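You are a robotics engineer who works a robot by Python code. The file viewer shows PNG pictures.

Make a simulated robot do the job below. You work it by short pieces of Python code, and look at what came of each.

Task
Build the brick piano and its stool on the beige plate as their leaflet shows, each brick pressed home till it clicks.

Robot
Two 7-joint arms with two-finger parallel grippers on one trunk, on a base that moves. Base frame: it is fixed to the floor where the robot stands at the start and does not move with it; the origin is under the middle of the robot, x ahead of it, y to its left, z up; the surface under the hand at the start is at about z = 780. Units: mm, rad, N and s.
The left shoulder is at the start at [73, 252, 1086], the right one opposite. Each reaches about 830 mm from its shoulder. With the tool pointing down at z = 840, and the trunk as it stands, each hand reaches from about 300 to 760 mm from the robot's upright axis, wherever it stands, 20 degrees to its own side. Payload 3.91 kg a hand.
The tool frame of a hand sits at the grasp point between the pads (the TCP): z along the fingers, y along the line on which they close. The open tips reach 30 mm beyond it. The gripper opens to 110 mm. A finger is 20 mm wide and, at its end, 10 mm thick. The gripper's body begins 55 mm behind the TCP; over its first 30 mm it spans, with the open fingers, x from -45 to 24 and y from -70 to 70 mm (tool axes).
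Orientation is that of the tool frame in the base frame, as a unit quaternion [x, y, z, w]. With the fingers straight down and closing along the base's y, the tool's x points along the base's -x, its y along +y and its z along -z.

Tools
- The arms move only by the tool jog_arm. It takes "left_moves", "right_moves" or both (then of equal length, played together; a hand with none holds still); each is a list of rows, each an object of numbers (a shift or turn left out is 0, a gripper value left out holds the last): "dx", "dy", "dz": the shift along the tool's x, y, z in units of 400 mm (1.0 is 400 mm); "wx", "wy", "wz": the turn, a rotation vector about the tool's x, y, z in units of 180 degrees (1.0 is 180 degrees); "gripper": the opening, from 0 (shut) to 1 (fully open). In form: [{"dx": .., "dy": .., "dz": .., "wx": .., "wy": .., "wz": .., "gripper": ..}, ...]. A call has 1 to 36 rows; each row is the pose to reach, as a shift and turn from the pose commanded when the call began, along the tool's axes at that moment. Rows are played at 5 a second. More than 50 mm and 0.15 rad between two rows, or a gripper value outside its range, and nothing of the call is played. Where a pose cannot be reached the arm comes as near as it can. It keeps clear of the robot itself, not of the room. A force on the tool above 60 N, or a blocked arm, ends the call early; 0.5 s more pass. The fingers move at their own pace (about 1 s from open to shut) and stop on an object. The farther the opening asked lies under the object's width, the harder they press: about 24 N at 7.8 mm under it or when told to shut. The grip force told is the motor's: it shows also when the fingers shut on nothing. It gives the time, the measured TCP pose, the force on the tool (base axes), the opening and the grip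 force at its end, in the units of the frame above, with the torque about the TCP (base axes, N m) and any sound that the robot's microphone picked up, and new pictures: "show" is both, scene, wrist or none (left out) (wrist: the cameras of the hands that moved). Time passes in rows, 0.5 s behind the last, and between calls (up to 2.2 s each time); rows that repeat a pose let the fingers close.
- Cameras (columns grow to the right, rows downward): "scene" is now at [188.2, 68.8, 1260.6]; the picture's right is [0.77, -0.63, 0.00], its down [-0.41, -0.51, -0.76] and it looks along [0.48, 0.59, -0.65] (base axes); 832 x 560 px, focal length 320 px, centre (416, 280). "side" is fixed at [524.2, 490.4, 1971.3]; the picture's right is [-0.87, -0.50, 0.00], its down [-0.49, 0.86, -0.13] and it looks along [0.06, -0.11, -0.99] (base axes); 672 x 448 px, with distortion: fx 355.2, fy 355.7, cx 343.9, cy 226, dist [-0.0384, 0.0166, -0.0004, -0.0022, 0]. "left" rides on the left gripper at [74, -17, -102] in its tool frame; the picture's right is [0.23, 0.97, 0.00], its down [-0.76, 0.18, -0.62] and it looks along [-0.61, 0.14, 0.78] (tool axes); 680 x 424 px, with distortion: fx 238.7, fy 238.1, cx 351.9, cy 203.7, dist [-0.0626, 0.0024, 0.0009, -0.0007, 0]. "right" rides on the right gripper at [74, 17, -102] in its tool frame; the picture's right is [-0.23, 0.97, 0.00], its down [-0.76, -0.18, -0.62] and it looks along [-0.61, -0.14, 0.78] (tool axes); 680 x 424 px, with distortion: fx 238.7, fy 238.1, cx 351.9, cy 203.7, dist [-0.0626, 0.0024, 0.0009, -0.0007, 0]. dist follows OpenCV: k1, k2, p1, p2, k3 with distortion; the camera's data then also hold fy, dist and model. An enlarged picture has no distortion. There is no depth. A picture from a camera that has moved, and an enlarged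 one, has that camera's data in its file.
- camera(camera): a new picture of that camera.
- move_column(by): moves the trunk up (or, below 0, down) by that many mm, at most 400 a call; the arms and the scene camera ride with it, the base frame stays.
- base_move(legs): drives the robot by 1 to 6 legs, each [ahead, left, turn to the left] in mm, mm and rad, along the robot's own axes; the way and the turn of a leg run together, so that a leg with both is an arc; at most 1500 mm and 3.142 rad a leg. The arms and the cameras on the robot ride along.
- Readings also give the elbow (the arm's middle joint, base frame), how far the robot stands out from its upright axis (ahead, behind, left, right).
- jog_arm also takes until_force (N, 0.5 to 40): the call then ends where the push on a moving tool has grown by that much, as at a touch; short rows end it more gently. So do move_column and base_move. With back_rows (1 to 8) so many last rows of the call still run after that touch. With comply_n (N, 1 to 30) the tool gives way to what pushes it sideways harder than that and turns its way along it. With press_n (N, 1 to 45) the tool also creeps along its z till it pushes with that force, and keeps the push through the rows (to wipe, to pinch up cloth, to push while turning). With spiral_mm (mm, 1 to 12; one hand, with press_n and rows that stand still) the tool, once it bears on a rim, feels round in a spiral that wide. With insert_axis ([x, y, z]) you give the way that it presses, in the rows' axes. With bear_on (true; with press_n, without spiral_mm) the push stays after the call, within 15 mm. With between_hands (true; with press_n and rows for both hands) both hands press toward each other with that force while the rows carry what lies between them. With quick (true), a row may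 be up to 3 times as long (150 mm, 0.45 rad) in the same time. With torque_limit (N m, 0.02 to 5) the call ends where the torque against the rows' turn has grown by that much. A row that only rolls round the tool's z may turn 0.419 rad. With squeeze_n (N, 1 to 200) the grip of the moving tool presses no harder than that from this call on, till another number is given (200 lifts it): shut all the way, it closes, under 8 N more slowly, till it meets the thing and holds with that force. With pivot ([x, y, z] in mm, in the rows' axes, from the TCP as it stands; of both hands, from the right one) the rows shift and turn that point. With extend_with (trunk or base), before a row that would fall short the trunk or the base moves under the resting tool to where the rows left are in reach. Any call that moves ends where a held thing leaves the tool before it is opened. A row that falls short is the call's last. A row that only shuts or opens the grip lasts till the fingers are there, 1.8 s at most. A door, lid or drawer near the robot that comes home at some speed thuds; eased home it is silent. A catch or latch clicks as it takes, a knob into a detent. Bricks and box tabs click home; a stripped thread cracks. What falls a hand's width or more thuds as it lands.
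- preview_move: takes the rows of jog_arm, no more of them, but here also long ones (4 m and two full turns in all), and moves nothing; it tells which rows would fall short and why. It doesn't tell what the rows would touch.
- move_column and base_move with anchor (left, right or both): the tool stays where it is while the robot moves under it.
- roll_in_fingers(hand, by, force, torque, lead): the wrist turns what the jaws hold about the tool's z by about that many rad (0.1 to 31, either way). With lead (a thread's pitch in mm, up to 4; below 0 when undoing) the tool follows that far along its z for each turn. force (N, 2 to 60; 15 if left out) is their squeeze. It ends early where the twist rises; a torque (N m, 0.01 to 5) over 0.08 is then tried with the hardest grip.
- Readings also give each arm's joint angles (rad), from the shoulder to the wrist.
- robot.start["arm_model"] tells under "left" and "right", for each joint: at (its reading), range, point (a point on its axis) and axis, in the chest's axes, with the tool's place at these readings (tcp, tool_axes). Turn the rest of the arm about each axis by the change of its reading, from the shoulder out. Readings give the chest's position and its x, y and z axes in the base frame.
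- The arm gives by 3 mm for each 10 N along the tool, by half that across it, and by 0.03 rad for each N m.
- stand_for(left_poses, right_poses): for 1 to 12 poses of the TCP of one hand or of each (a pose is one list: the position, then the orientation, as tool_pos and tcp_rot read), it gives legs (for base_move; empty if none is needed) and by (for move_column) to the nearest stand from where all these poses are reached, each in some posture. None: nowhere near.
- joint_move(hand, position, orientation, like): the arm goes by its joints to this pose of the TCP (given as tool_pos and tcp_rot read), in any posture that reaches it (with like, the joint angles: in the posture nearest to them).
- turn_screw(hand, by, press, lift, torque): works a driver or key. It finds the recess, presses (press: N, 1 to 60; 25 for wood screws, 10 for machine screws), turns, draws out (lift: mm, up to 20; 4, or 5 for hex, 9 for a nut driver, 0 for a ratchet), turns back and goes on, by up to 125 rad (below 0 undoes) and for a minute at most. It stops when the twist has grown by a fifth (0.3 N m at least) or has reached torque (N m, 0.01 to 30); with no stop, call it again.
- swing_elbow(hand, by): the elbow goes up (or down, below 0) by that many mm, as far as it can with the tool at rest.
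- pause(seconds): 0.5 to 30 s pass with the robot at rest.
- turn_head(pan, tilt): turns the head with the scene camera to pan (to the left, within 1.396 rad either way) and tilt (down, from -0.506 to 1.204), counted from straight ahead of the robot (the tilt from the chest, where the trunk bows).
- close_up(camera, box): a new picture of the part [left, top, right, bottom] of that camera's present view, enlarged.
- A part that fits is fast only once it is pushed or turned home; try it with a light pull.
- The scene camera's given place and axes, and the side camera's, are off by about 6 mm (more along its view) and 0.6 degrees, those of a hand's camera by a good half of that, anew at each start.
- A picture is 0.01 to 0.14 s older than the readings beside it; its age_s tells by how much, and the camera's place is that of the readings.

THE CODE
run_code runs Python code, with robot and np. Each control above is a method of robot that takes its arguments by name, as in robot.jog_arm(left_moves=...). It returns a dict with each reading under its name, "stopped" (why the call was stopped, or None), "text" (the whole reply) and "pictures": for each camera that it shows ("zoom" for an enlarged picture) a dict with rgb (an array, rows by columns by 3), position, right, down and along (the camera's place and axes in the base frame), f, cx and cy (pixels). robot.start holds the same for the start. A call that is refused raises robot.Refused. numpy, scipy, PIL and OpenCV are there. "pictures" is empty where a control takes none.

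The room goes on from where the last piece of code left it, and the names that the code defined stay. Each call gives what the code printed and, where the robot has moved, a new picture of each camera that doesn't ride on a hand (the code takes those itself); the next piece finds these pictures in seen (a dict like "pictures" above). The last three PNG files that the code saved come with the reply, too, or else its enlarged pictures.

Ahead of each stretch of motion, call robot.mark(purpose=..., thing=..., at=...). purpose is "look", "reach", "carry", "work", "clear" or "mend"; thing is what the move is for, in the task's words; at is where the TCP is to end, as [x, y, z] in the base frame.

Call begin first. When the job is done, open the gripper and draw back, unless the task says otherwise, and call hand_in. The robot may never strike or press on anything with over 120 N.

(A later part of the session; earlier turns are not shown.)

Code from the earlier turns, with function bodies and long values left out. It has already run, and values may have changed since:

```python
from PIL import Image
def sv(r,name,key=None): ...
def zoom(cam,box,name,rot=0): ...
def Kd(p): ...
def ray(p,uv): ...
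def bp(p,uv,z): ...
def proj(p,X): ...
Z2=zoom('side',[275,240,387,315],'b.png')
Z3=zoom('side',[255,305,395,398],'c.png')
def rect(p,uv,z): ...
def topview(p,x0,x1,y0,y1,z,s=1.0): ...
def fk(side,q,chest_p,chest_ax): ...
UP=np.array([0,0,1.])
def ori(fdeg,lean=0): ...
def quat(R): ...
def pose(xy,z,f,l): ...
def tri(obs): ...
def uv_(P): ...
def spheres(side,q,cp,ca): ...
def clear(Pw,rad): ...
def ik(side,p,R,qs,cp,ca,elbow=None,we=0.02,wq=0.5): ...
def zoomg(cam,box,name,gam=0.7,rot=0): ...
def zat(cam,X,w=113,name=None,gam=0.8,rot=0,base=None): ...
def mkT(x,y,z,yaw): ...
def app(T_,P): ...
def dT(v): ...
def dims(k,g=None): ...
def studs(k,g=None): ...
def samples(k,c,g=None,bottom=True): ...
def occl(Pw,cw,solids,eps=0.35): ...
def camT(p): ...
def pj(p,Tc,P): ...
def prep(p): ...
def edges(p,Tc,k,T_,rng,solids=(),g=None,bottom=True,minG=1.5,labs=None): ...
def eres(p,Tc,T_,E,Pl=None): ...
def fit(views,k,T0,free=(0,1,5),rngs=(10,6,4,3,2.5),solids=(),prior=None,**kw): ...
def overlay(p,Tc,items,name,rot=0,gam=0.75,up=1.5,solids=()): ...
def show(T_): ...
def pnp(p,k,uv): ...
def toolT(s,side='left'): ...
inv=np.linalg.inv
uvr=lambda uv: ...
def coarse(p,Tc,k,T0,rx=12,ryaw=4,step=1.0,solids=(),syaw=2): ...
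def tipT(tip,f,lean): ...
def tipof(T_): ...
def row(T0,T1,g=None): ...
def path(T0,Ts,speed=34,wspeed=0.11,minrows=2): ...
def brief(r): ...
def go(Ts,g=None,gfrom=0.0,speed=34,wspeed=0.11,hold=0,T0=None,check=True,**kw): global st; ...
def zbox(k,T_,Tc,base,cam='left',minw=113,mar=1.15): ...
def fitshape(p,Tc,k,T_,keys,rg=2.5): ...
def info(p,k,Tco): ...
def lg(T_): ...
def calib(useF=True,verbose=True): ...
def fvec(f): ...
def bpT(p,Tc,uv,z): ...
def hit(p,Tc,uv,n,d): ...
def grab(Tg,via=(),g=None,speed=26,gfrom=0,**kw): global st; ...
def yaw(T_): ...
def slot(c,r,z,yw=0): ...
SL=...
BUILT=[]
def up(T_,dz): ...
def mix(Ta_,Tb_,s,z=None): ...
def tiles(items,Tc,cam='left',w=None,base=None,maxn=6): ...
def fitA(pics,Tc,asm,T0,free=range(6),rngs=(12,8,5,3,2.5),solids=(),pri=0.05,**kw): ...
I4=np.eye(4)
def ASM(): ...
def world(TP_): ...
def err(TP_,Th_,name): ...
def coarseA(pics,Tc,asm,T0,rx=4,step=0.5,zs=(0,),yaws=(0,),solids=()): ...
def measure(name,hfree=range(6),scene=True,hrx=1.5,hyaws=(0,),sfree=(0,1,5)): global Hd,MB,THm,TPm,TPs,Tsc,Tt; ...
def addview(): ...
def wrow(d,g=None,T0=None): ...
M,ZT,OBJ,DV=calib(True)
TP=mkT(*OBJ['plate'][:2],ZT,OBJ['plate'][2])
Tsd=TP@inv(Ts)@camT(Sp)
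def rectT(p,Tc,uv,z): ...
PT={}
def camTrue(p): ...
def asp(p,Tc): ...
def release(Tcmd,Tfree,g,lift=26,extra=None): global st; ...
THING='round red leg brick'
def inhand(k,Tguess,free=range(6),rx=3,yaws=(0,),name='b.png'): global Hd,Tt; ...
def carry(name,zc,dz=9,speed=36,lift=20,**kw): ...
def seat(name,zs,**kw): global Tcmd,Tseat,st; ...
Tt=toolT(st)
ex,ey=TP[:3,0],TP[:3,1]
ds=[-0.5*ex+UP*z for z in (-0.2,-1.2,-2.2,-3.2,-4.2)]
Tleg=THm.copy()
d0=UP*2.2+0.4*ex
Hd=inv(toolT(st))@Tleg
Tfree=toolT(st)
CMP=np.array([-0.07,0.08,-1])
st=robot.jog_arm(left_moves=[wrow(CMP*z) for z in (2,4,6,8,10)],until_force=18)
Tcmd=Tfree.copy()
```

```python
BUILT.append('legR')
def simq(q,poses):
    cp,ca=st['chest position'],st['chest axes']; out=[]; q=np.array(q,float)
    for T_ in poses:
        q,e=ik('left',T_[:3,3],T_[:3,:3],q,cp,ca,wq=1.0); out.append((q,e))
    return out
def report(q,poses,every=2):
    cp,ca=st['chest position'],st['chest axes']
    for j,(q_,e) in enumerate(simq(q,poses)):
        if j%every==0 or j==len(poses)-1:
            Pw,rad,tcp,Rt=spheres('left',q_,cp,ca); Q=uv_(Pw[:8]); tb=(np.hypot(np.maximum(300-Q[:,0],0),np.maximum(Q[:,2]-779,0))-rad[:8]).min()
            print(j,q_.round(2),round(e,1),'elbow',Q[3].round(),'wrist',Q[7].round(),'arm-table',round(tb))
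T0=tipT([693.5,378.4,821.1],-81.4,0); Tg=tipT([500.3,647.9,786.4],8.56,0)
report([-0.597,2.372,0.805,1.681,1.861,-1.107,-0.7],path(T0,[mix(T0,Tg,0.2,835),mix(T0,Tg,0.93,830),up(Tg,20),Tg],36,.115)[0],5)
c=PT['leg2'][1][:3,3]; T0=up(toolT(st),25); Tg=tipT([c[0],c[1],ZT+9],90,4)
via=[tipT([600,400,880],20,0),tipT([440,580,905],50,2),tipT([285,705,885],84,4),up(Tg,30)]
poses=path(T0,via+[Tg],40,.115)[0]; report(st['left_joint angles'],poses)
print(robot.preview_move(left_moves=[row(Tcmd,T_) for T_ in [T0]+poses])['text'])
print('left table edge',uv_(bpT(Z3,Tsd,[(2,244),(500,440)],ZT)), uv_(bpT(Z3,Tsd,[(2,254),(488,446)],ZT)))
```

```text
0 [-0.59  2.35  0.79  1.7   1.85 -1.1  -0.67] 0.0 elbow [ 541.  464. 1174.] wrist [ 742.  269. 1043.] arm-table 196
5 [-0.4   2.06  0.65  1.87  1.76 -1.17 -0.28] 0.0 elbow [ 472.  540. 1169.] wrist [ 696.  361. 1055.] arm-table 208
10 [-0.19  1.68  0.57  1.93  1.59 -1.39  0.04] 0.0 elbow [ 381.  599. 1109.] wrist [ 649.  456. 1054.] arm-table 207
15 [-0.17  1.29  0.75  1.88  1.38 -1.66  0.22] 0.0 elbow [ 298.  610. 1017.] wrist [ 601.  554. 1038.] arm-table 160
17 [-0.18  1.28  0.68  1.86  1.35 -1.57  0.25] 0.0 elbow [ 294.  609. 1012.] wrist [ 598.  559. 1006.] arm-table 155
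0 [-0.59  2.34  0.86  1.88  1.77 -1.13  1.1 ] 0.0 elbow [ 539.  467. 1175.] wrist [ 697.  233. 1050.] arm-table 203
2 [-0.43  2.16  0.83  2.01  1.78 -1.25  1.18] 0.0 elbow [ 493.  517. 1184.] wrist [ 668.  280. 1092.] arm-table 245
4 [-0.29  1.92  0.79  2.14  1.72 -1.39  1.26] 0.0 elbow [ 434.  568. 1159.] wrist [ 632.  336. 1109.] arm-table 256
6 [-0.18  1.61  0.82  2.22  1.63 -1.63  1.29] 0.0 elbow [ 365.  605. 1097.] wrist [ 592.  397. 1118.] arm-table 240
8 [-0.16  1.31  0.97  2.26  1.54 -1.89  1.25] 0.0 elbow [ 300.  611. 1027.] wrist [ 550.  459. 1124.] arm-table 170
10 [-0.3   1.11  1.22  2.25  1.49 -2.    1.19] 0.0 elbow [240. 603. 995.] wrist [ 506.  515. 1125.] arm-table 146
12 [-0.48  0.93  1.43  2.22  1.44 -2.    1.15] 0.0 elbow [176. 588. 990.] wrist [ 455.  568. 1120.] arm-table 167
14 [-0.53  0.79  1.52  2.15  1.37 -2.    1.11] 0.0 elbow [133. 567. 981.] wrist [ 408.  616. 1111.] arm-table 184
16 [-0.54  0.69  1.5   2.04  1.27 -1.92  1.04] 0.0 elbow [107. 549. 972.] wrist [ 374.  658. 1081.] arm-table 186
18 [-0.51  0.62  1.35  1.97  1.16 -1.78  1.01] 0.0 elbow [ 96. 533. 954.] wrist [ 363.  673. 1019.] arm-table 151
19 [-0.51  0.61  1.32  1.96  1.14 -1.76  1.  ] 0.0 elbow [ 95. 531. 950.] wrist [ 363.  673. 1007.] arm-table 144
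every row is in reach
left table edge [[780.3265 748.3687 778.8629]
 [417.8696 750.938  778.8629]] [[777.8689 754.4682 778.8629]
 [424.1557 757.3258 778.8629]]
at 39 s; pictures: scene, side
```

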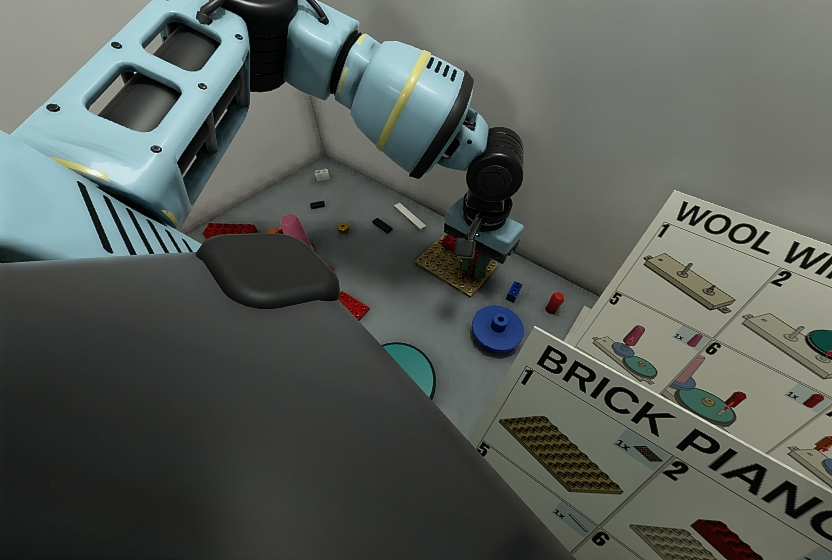

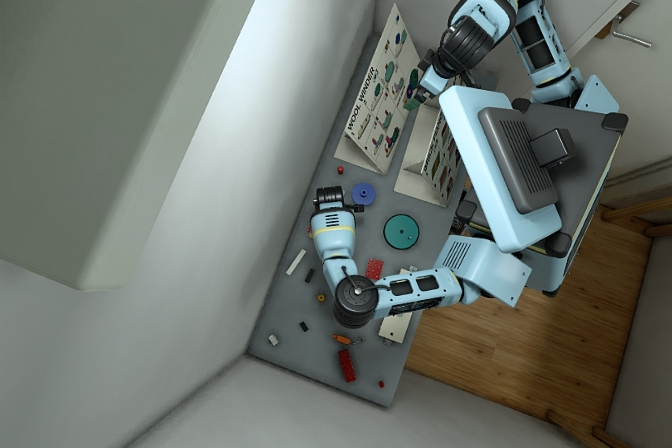

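```python
release(Tcmd,up(Tfree,-3.5),30,lift=28)
T0=toolT(st); Tg=tipT([c[0],c[1],ZT+9],90,4)
robot.mark(purpose='reach',thing=THING,at=Tg[:3,3].tolist())
go([tipT([600,400,865],20,0),tipT([440,580,890],50,2),tipT([285,705,870],84,4),up(Tg,24)],g=36,speed=40,wspeed=.115)
def locate(n,free=(0,1,5),rx=4,yaws=(0,),name='b.png'):
    k,T_,Z=PT[n]; Tc=toolT(st)@M; base=list(robot.camera(camera='left')['pictures'].values())[0]; Image.fromarray(base['rgb']).save('a.png'); po=zbox(k,T_,Tc,base,mar=1.35)
    T1=coarseA([po],Tc,[(k,I4)],T_,rx=rx,step=.25 if rx<=3 else .5,yaws=yaws); T1,i=fitA([po],Tc,[(k,I4)],T1,free=free,rngs=(7,5,4,3,3)); print(n,'was',show(T_),'\n now',show(T1),i)
    overlay(po,Tc,[(k,T1)],name,180); return T1
Tq=locate('leg2',free=(0,1))
```

```text
t 40.6 tip [659.  332.7 822. ] f 8.5 lean 0.5 F [-0.5, -0.4, 0.8] M [0.02, -0.05, 0.03] w 30.2 0.1 elbow [ 550.  451. 1173.] q [-0.613, 2.386, 0.869, 1.838, 1.78, -1.121, 1.073] stop: None {"left joints allow a turn about the tool's z of": [4.014, -1.92]}
t 44.8 tip [250.9 736.9 808.5] f 90.1 lean 3.6 F [-0.6, 0.5, -0.8] M [-0.05, -0.02, 0.0] w 35.5 0.2 elbow [  83.  544. 1010.] q [-0.724, 0.665, 1.363, 1.969, 1.283, -1.627, 1.072] stop: None {"left joints allow a turn about the tool's z of": [4.014, -2.094]}
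leg2 was (249.89 738.17 778.86) yaw 0.00 tilt 0.00 0.00 
 now (250.63 736.00 778.86) yaw 0.00 tilt 0.00 0.00 {'n': 131, 'med': 0.36, 'inl': 0.85, 'sd': [0.04, 0.05]}
at 45 s; pictures: scene, side, a.png, b.png
```

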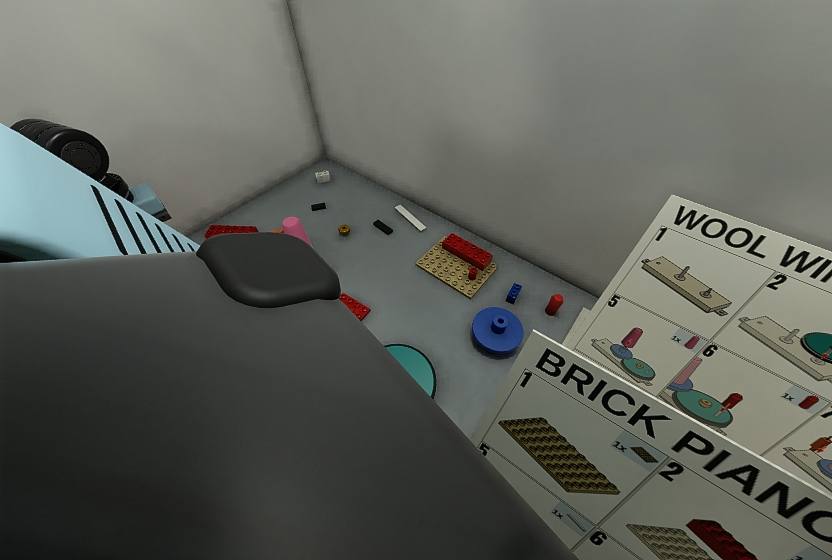

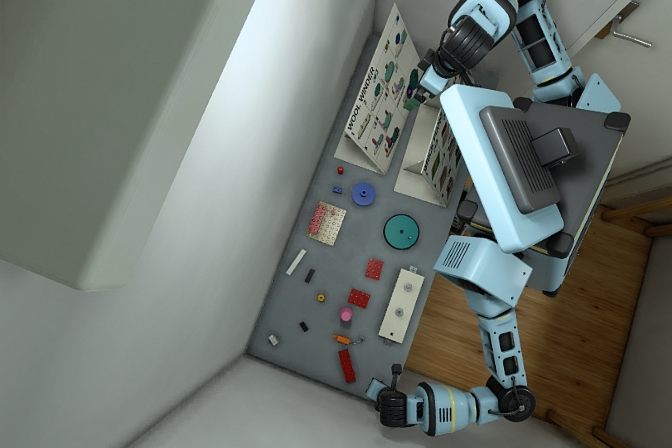

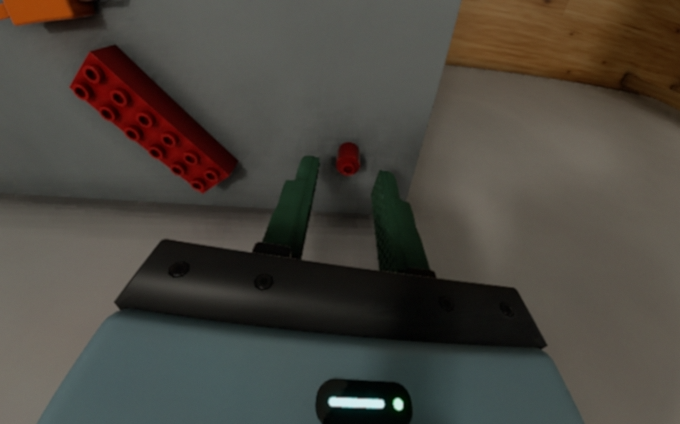

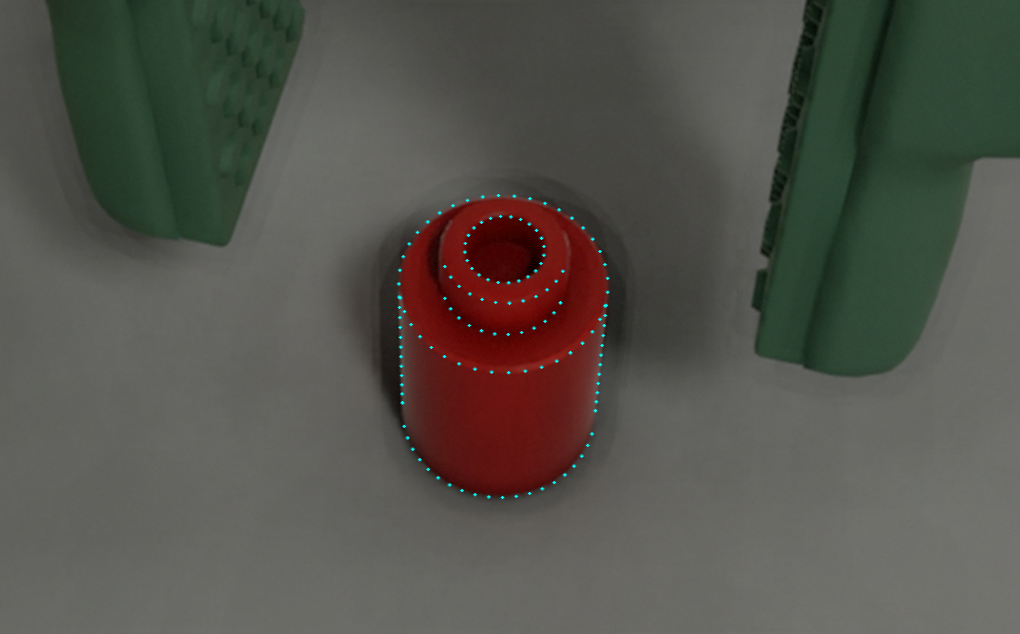

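```python
Tb_=locate('brickB',free=(0,1,2,5),name='c.png'); TbB=Tb_.copy()
zt=Tb_[2,3]
k,T_,Z=PT['leg2']; PT['leg2']=(k,mkT(Tq[0,3],Tq[1,3],zt,0),Z); Tq=locate('leg2',free=(0,1),rx=2)
print(inv(toolT(st))@Tq)
```

```text
brickB was (374.64 741.49 778.86) yaw 135.13 tilt 0.00 0.00 
 now (374.74 740.07 777.82) yaw 135.31 tilt 0.00 0.00 {'n': 419, 'med': 0.32, 'inl': 0.98, 'sd': [0.1, 0.29, 0.29, 0.31]}
leg2 was (250.63 736.00 777.82) yaw 0.00 tilt 0.00 0.00 
 now (250.54 736.58 777.82) yaw 0.00 tilt 0.00 0.00 {'n': 132, 'med': 0.42, 'inl': 0.8, 'sd': [0.05, 0.05]}
[[ 0.0014 -0.998  -0.0636  2.2816]
 [-1.     -0.0015  0.0014  0.2699]
 [-0.0015  0.0636 -0.998  60.5614]
 [ 0.      0.      0.      1.    ]]
at 45 s; pictures: c.png, a.png, b.png
```

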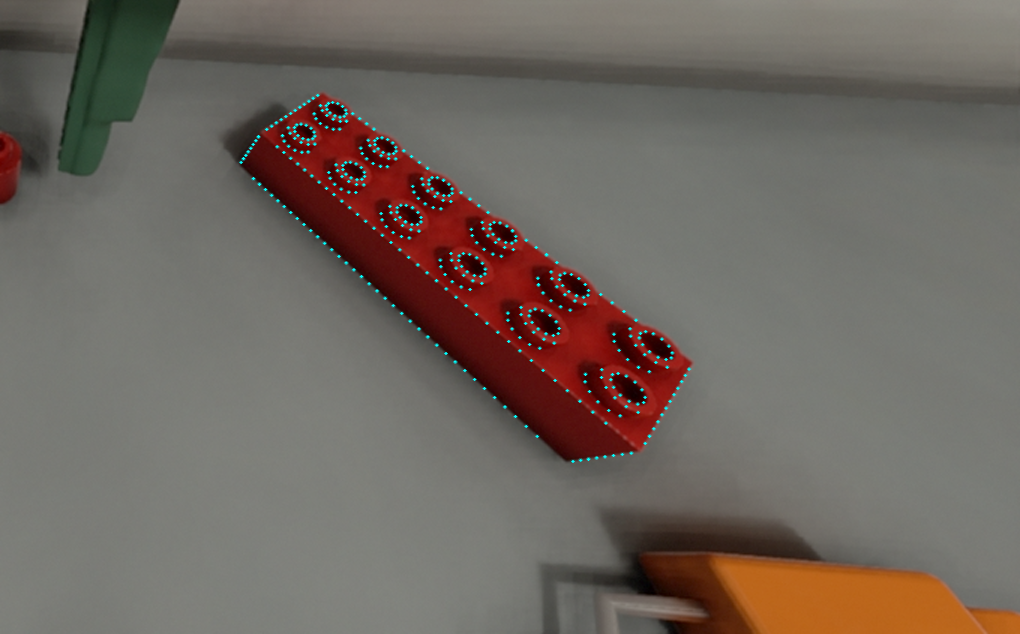

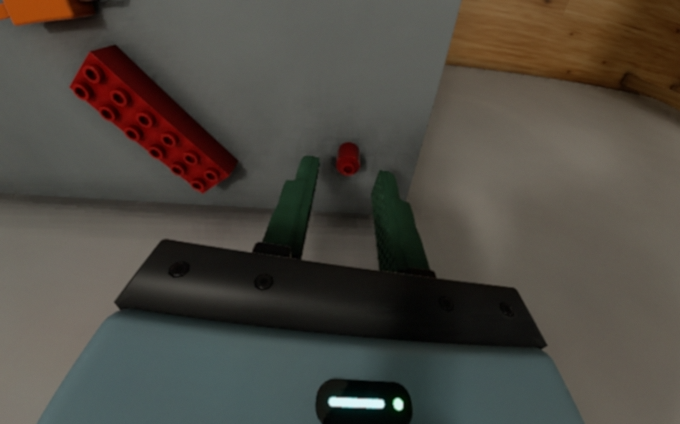

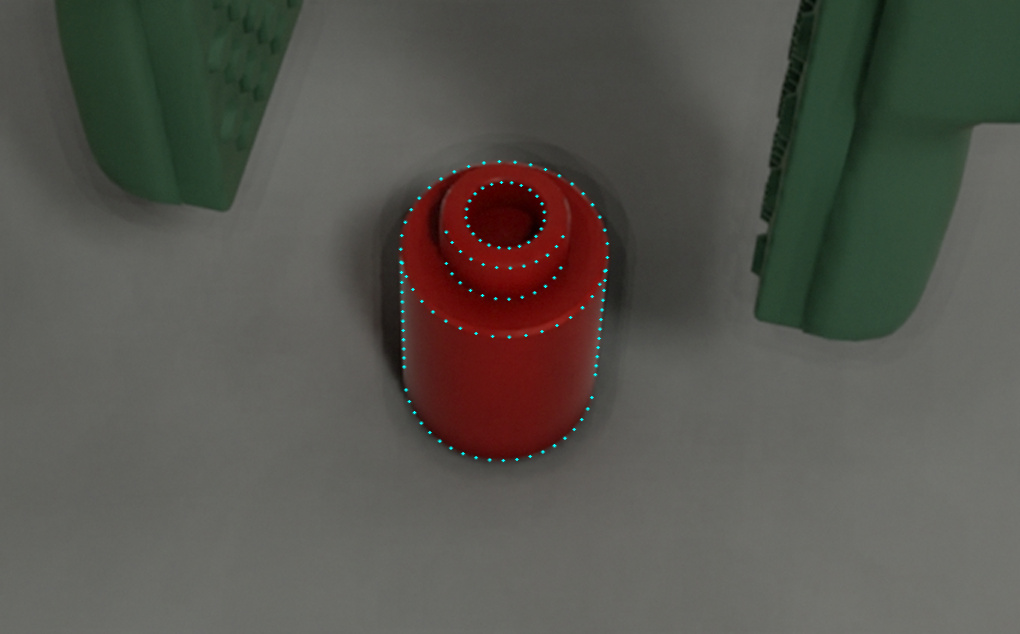

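```python
Tg=tipT([Tq[0,3],Tq[1,3]+0.3,zt+9.0],90,3.6)
robot.mark(purpose='reach',thing=THING,at=Tg[:3,3].tolist())
grab(Tg,speed=20,squeeze_n=14)
inhand('leg',mkT(Tq[0,3],Tq[1,3],zt,180),free=(0,1),rx=1.5,name='c.png')
assert 13<st['left_width']<17
T0=toolT(st); Tpl=TP@SL['legL'][1]@inv(Hd); Th=up(Tpl,7.5); print(show(Tpl))
robot.mark(purpose='carry',thing=THING,at=Tpl[:3,3].tolist())
go([up(T0,25),tipT([285,705,875],84,3.6),tipT([440,580,895],50,3.6),tipT([610,435,850],15,3.6),up(Th,14),Th],speed=40,wspeed=.115,squeeze_n=30)
measure('legL',hfree=(0,1),sfree=(0,1))
```

```text
t 47.0 tip [250.  736.7 786.8] f 90.1 lean 3.6 F [-0.1, 0.2, 0.1] M [0.02, 0.02, -0.03] w 14.7 13.8 elbow [  86.  543. 1003.] q [-0.707, 0.658, 1.304, 1.953, 1.25, -1.585, 1.066] stop: None {"left joints allow a turn about the tool's z of": [4.014, -2.094]}
part (249.96 736.14 777.82) yaw 180.00 tilt 0.00 0.00 {'n': 98, 'med': 0.38, 'inl': 0.8, 'sd': [0.05, 0.05]} 
 in tool (1.13 -0.01 38.89) yaw 90.08 tilt -0.08 3.65
(647.20 411.76 824.15) yaw -171.36 tilt 3.65 179.92
t 51.3 tip [649.6 411.8 804.7] f 8.7 lean 3.8 F [0.0, 0.9, -0.1] M [0.02, 0.05, 0.02] w 14.3 23.9 elbow [ 500.  530. 1108.] q [-0.833, 2.073, 1.141, 1.895, 1.525, -1.262, 0.97] stop: None {"left joints allow a turn about the tool's z of": [3.84, -1.92]}
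held in tool (1.09 -0.05 38.89) yaw 90.08 tilt -0.08 3.65 {'n': 103, 'med': 0.41, 'inl': 0.78, 'sd': [0.05, 0.05]}
plate (662.50 373.11 779.68) yaw 98.43 tilt 0.03 -0.07 {'n': 1266, 'med': 0.37, 'inl': 0.87, 'sd': [0.03, 0.05, 0.06, 0.11, 0.1, 0.06]}
HAND: held vs slot (0.07 -0.39 9.67) yaw 0.20 tilt 0.11 -0.07
SCENE: held vs slot (0.43 -0.53 9.67) yaw 0.20 tilt 0.11 -0.07 {'n': 58, 'med': 0.26, 'inl': 0.91, 'sd': [0.24, 0.19]} plate moved (1.21 0.75 2.24) yaw 0.24 tilt -0.08 -0.02 0.13
at 51 s; pictures: scene, side, c.png, a.png, b.png
```

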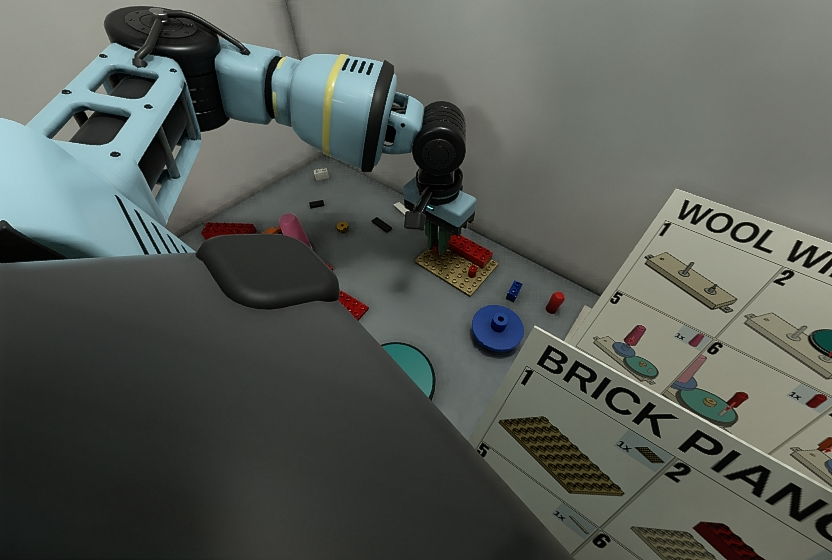

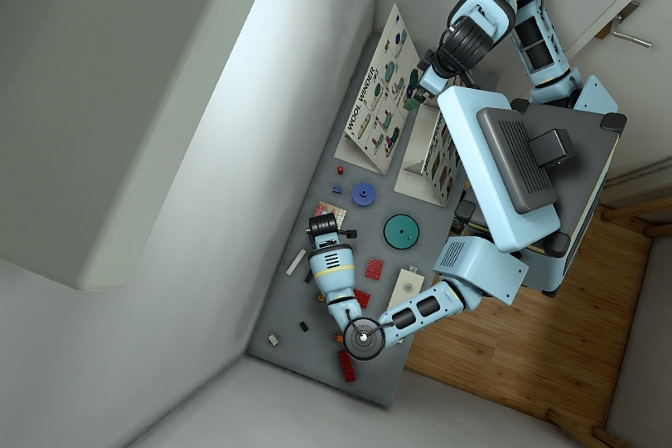

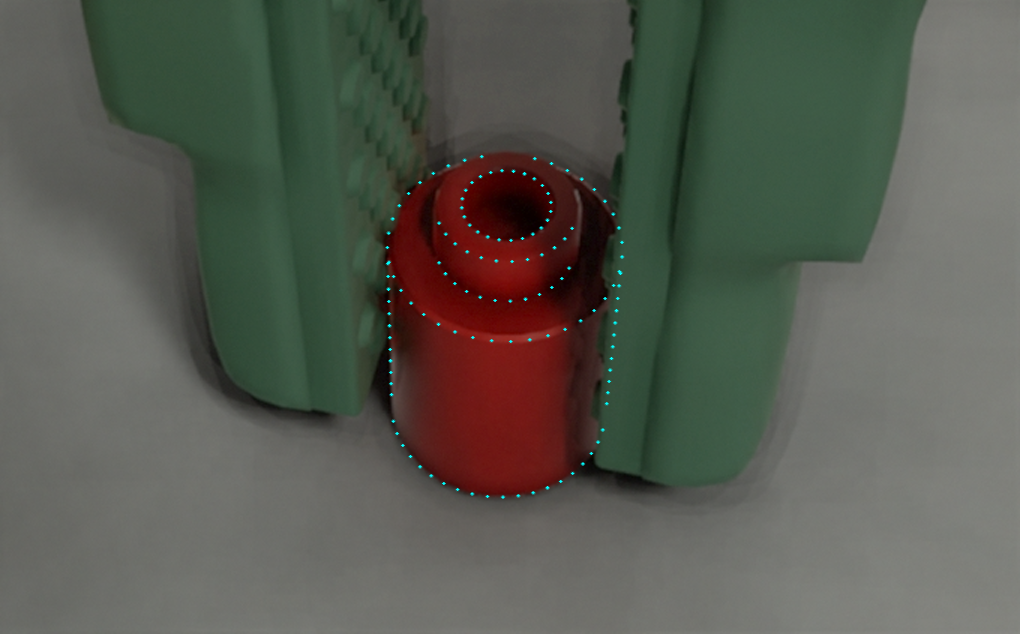

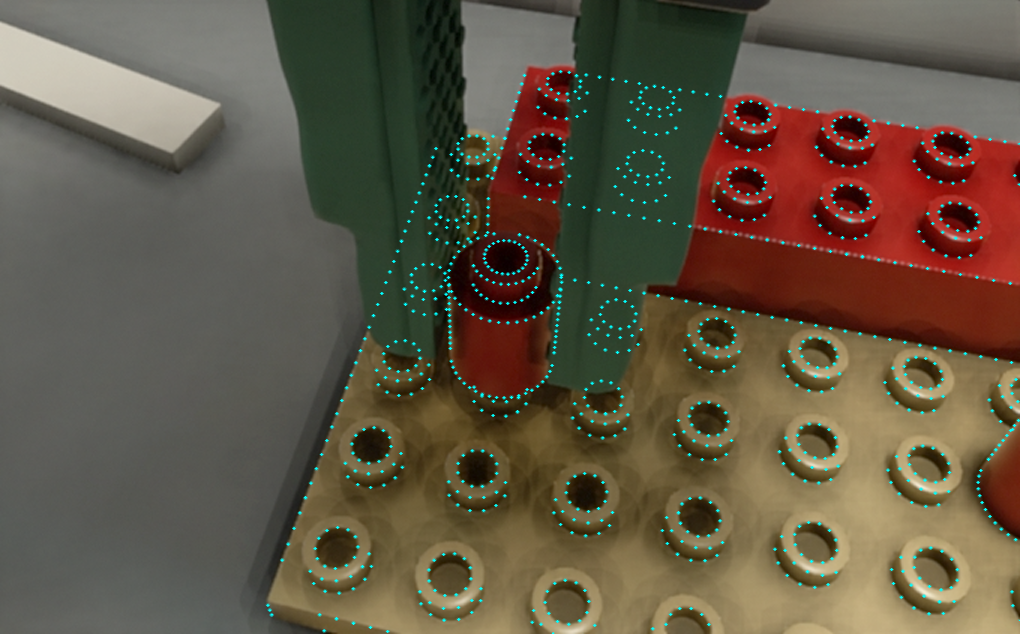

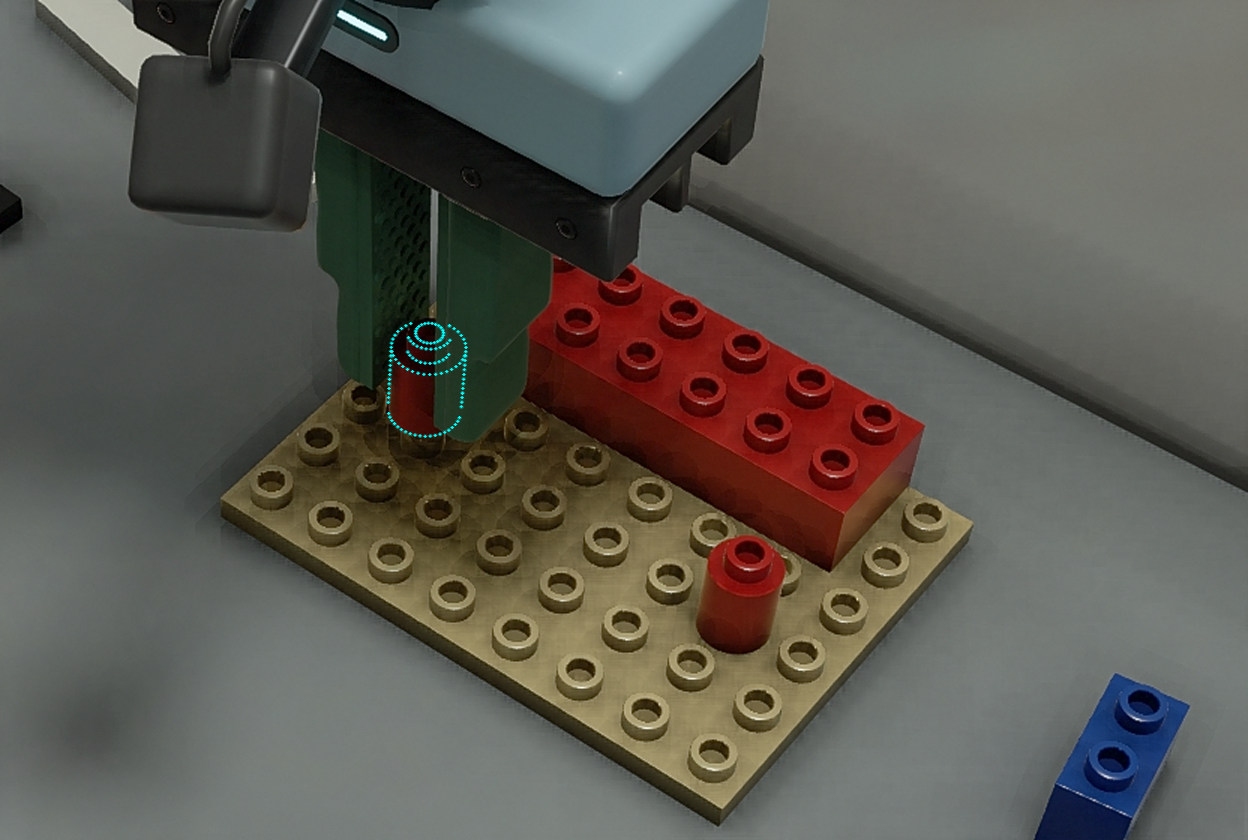

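```python
def approach(name,z=5.2,**kw):
    global st
    Tseat=TPm@SL[name][1]@inv(Hd); robot.mark(purpose='carry',thing=THING,at=Tseat[:3,3].tolist())
    z0=(Tt[:3,3]-Tseat[:3,3])[2]
    st=robot.jog_arm(left_moves=[row(Tt,up(Tseat,(z0+2*z)/3)),row(Tt,up(Tseat,z))]); brief(st); measure(name,scene=False,**kw)
def press(name,over,until,comp=(-0.07,0.08),step=2.2,z1=4.6):
    global st,Tseat,Tcmd
    Tseat=TPm@SL[name][1]@inv(Hd); robot.mark(purpose='work',thing=THING,at=Tseat[:3,3].tolist())
    zs=[z1]+list(np.linspace(z1,-over,int(np.ceil((z1+over)/step))+1)[1:])
    def P_(z):
        T_=up(Tseat,z); T_[:2,3]+=np.array(comp)*max(3-z,0); return T_
    st=robot.jog_arm(left_moves=[row(Tt,P_(z)) for z in zs],until_force=until); brief(st); Tcmd=P_(zs[-1])
def off(name): return (inv(TPm@SL[name][1])@THm)[:3,3]
approach('legL',hfree=(0,1))
if np.hypot(*off('legL')[:2])<0.9:
    press('legL',6,19); measure('legL',hfree=(0,1,2),scene=False,hrx=2.5)
```

```text
t 51.9 tip [647.8 411.9 798.6] f 8.2 lean 3.8 F [0.0, 0.2, -0.1] M [0.0, -0.01, 0.0] w 14.3 24.2 elbow [ 503.  527. 1108.] q [-0.838, 2.072, 1.134, 1.906, 1.506, -1.253, 0.977] stop: None {"left joints allow a turn about the tool's z of": [3.84, -1.92]}
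held in tool (1.10 -0.06 38.89) yaw 90.08 tilt -0.08 3.65 {'n': 104, 'med': 0.4, 'inl': 0.77, 'sd': [0.05, 0.05]}
plate (662.12 373.66 777.58) yaw 98.39 tilt -0.12 0.25 {'n': 1238, 'med': 0.37, 'inl': 0.85, 'sd': [0.03, 0.05, 0.06, 0.11, 0.1, 0.06]}
HAND: held vs slot (-0.06 1.10 5.52) yaw -0.32 tilt -0.23 -0.43
at 52 s; pictures: scene, side, a.png
```

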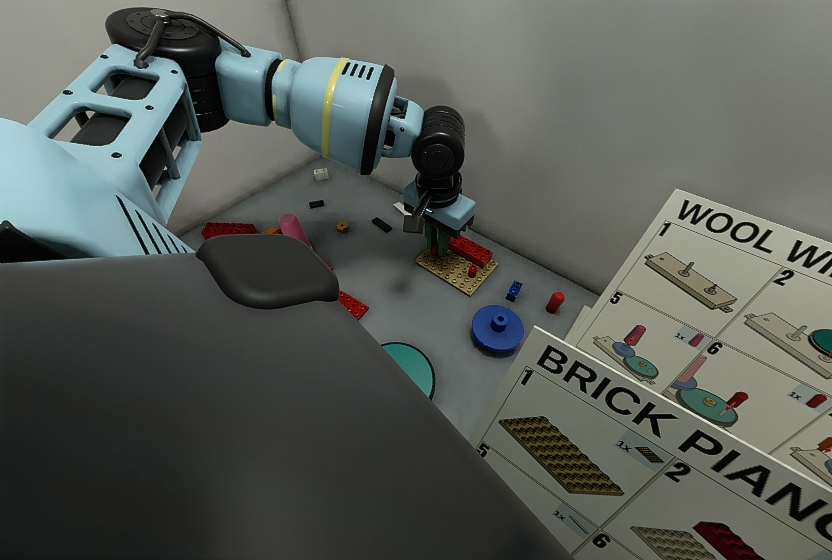

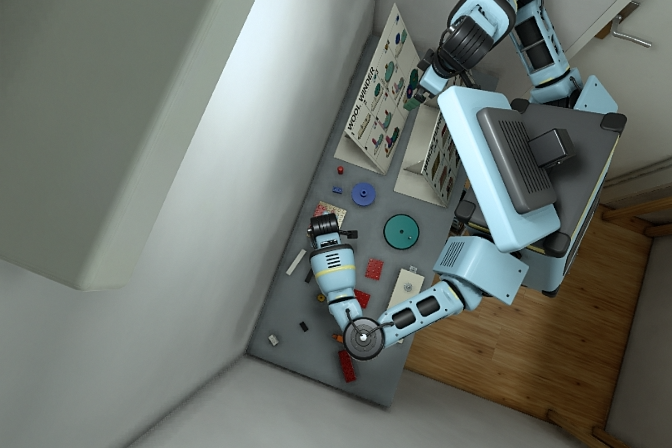

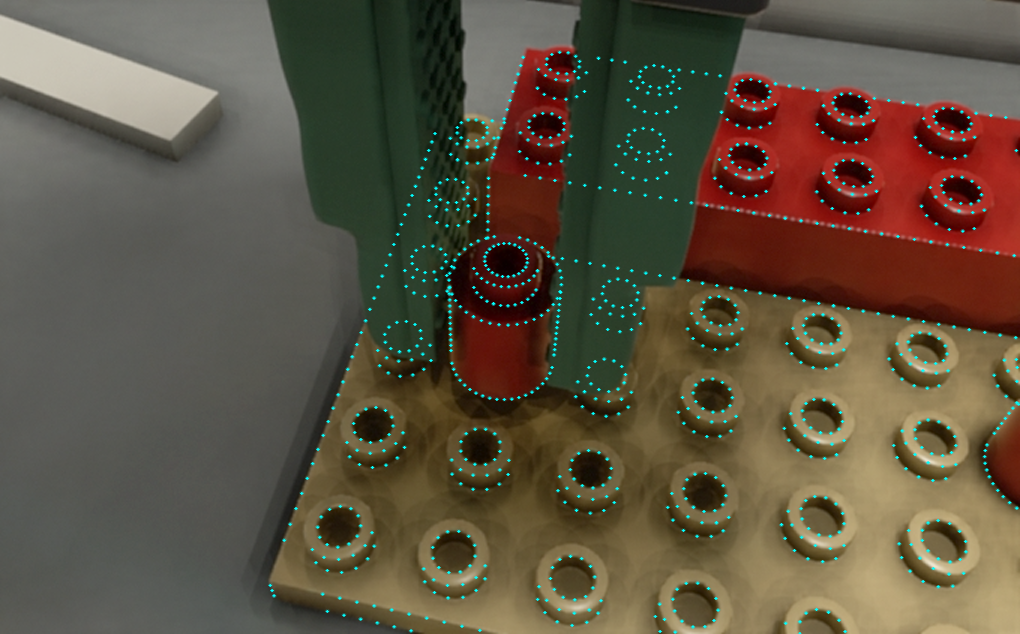

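```python
def trim(name,z,gain=0.85,**kw):
    global st
    o=off(name); Rs=(TPm@SL[name][1])[:3,:3]; d=-(Rs[:,:2]@o[:2])*gain; d[2]=0
    dz=z-o[2]; robot.mark(purpose='carry',thing=THING,at=(toolT(st)[:3,3]+d+UP*dz).tolist())
    st=robot.jog_arm(left_moves=[wrow(d+UP*dz*0.2),wrow(d+UP*dz)]); brief(st); measure(name,scene=False,**kw)
def push(depth,until,comp=(-0.07,0.08),step=2.0,axis=None):
    global st,Tcmd,Tfree
    Tfree=toolT(st); C_=np.r_[comp,-1]; zs=np.linspace(0,depth,int(np.ceil(depth/step))+1)[1:]
    robot.mark(purpose='work',thing=THING,at=(Tfree[:3,3]-UP*4).tolist())
    st=robot.jog_arm(left_moves=[wrow(C_*z) for z in zs],until_force=until); brief(st); Tcmd=Tfree.copy(); Tcmd[:3,3]+=C_*depth
trim('legL',3.9,hfree=(0,1))
if np.hypot(*off('legL')[:2])<0.7:
    push(10,19); measure('legL',hfree=(0,1,2),scene=False,hrx=2.5)
```

```text
t 52.7 tip [647.6 411.8 797.7] f 8.2 lean 3.9 F [-0.6, 0.2, -0.1] M [0.02, 0.01, 0.02] w 14.3 23.9 elbow [ 503.  530. 1104.] q [-0.84, 2.077, 1.133, 1.899, 1.508, -1.25, 0.974] stop: None {"left joints allow a turn about the tool's z of": [3.84, -1.92]}
held in tool (1.10 -0.06 38.89) yaw 90.08 tilt -0.08 3.65 {'n': 105, 'med': 0.42, 'inl': 0.74, 'sd': [0.05, 0.05]}
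plate (660.55 373.29 778.32) yaw 98.36 tilt 0.10 0.15 {'n': 1239, 'med': 0.38, 'inl': 0.86, 'sd': [0.03, 0.05, 0.06, 0.11, 0.1, 0.06]}
HAND: held vs slot (-0.09 -0.28 4.05) yaw -0.29 tilt -0.20 -0.42
t 54.1 tip [648.9 413.1 793.9] f 8.3 lean 4.2 F [-1.0, 0.2, 15.3] M [-0.06, 0.11, -0.07] w 14.3 24.1 elbow [ 502.  525. 1106.] q [-0.829, 2.082, 1.094, 1.895, 1.504, -1.218, 0.976] stop: None {"left joints allow a turn about the tool's z of": [3.84, -1.92], 'heard': 'click'}
held in tool (1.27 -0.12 38.58) yaw 90.08 tilt -0.08 3.65 {'n': 102, 'med': 0.5, 'inl': 0.73, 'sd': [0.12, 0.47, 0.66]}
plate (662.08 374.56 778.76) yaw 98.50 tilt -0.02 0.13 {'n': 1241, 'med': 0.38, 'inl': 0.84, 'sd': [0.03, 0.05, 0.06, 0.1, 0.09, 0.06]}
HAND: held vs slot (-0.04 -0.04 0.04) yaw -0.32 tilt -0.07 -0.63
at 54 s; pictures: scene, side, a.png
```

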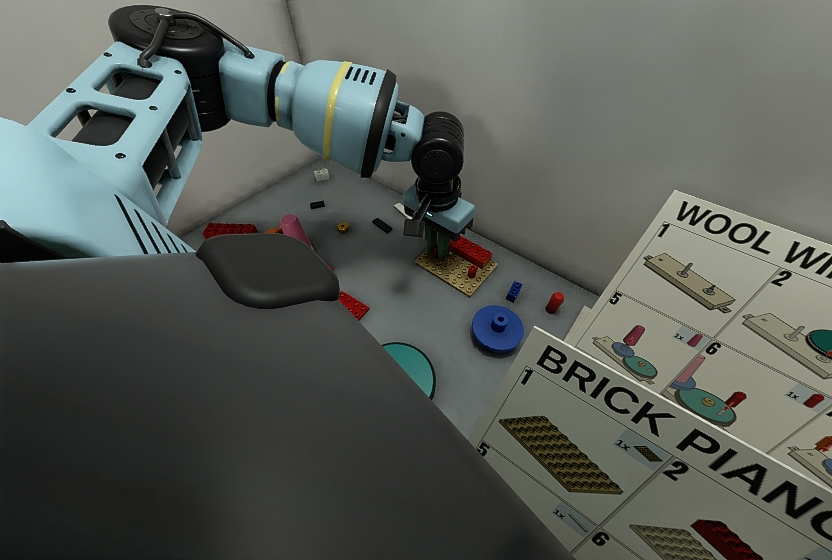

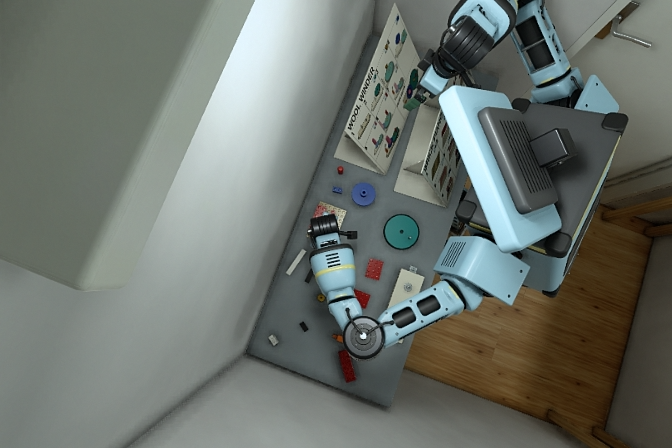

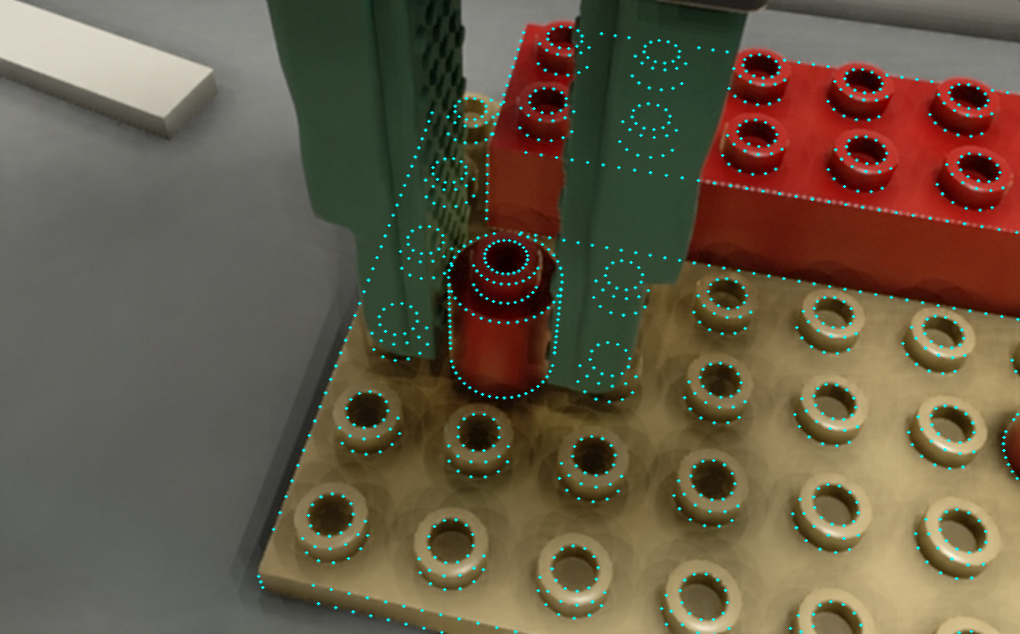

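```python
BUILT.append('legL'); ZT=778.5; TP=mkT(662.2,373.9,ZT,98.5); ex,ey=TP[:3,0],TP[:3,1]
release(Tcmd,up(Tfree,-3.5),30,lift=26)
THING='red 3x4 plate'
k,T_,Z=PT['p34a']; T0=toolT(st); Tg=tipT([T_[0,3],T_[1,3],ZT+1.5],yaw(T_)-90,0)
robot.mark(purpose='reach',thing=THING,at=Tg[:3,3].tolist())
go([mix(T0,Tg,0.2,828),mix(T0,Tg,0.9,815),up(Tg,18)],g=78,speed=40)
Tq=locate('p34a',free=(0,1,2,5))
```

```text
t 55.5 tip [648.1 413.  820.8] f 8.3 lean 3.8 F [0.4, -0.1, -0.3] M [0.02, -0.03, 0.0] w 30.6 0.1 elbow [ 499.  529. 1120.] q [-0.768, 2.073, 1.103, 1.906, 1.557, -1.274, 0.962] stop: None {"left joints allow a turn about the tool's z of": [3.84, -1.92]}
t 57.7 tip [449.6 427.9 797.2] f 14.4 lean 0.1 F [-0.2, -0.3, 0.1] M [0.02, 0.03, -0.01] w 77.6 0.0 elbow [ 349.  609. 1074.] q [-0.668, 1.557, 0.92, 2.513, 1.337, -1.408, 1.199] stop: None {"left joints allow a turn about the tool's z of": [4.189, -1.745]}
p34a was (447.06 428.11 778.86) yaw 104.17 tilt 0.00 0.00 
 now (448.52 428.05 778.79) yaw 103.85 tilt 0.00 0.00 {'n': 395, 'med': 0.28, 'inl': 0.92, 'sd': [0.05, 0.12, 0.22, 0.19]}
at 58 s; pictures: scene, side, a.png, b.png
```

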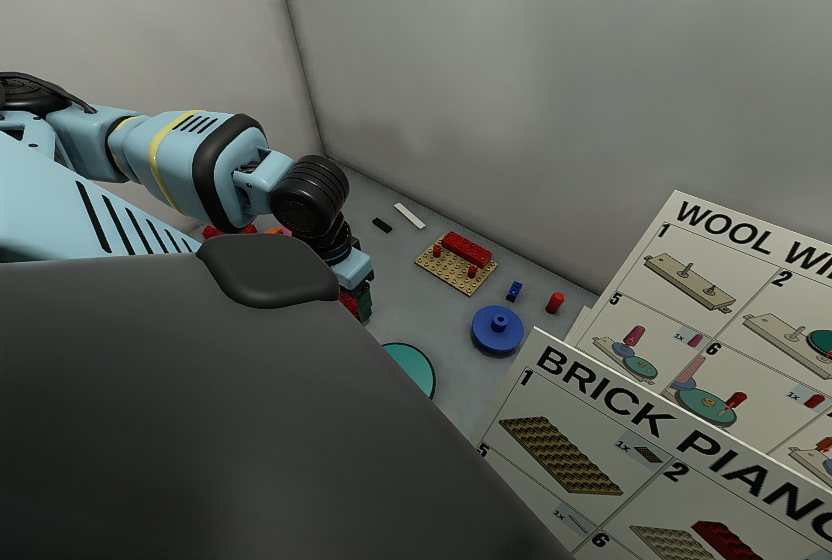

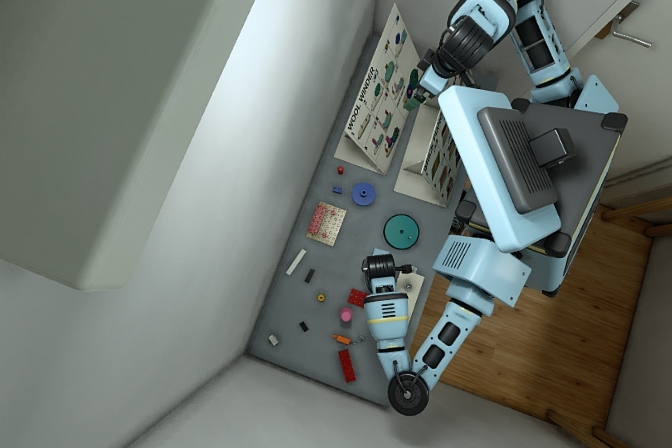

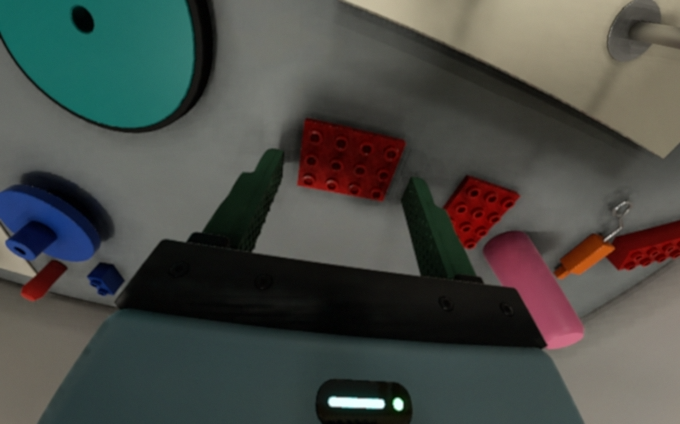

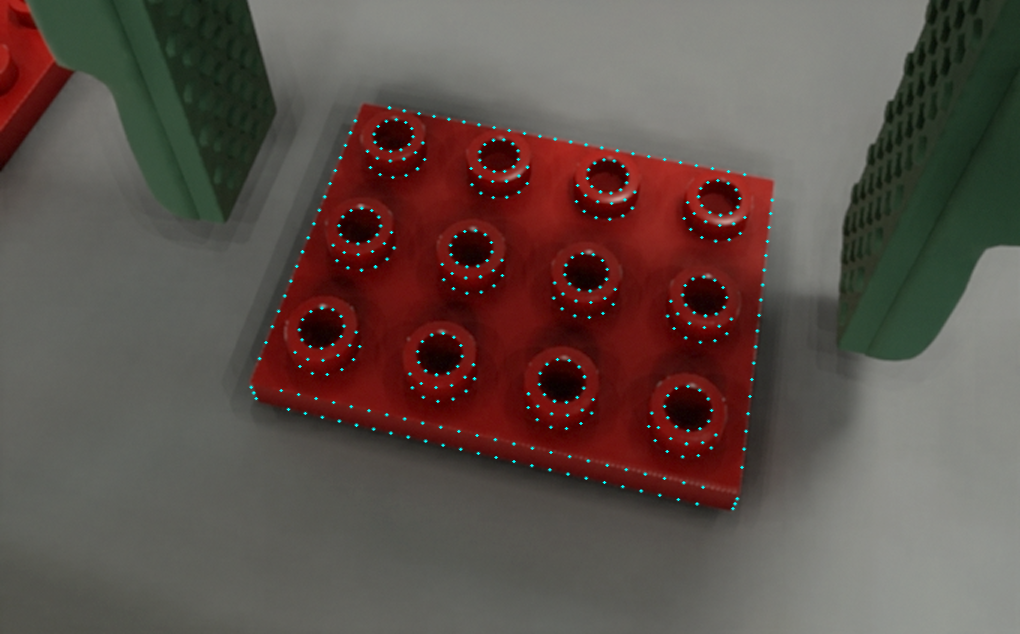

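```python
T0=toolT(st); Tg=tipT(Tq[:3,3],yaw(Tq)-90,0); PT['p34a']=('p34',Tq,Z2)
st=robot.jog_arm(left_moves=[row(T0,up(Tg,z),72) for z in (12,7,4,2.5,1.5,0.5,-0.5,-1.5)],until_force=2.5); brief(st)
Tq=locate('p34a',free=(0,1,2,5),rx=2); print(show(inv(toolT(st))@Tq@np.diag([1,-1,-1,1.])))
```

```text
t 59.8 tip [446.5 427.  780.3] f 14.0 lean 0.2 F [-0.5, -0.2, 0.1] M [0.02, 0.02, 0.0] w 71.6 0.1 elbow [ 355.  610. 1074.] q [-0.698, 1.571, 0.876, 2.505, 1.278, -1.36, 1.206] stop: stopped in row 7 (left hand): the force on the tool changed by as much as was asked; the commanded pose now lies on the row's line, as far along as the tool got {"left joints allow a turn about the tool's z of": [4.189, -1.745], 'stopped in row 7 (left hand)': "the force on the tool changed by as much as was asked; the commanded pose now lies on the row's line, as far along as the tool got"}
p34a was (448.52 428.05 778.79) yaw 103.85 tilt 0.00 0.00 
 now (447.74 428.05 778.81) yaw 104.05 tilt 0.00 0.00 {'n': 389, 'med': 0.3, 'inl': 0.94, 'sd': [0.05, 0.12, 0.19, 0.19]}
(-1.41 0.70 31.48) yaw 89.96 tilt 0.10 -0.13
at 60 s; pictures: scene, side, a.png, b.png
```

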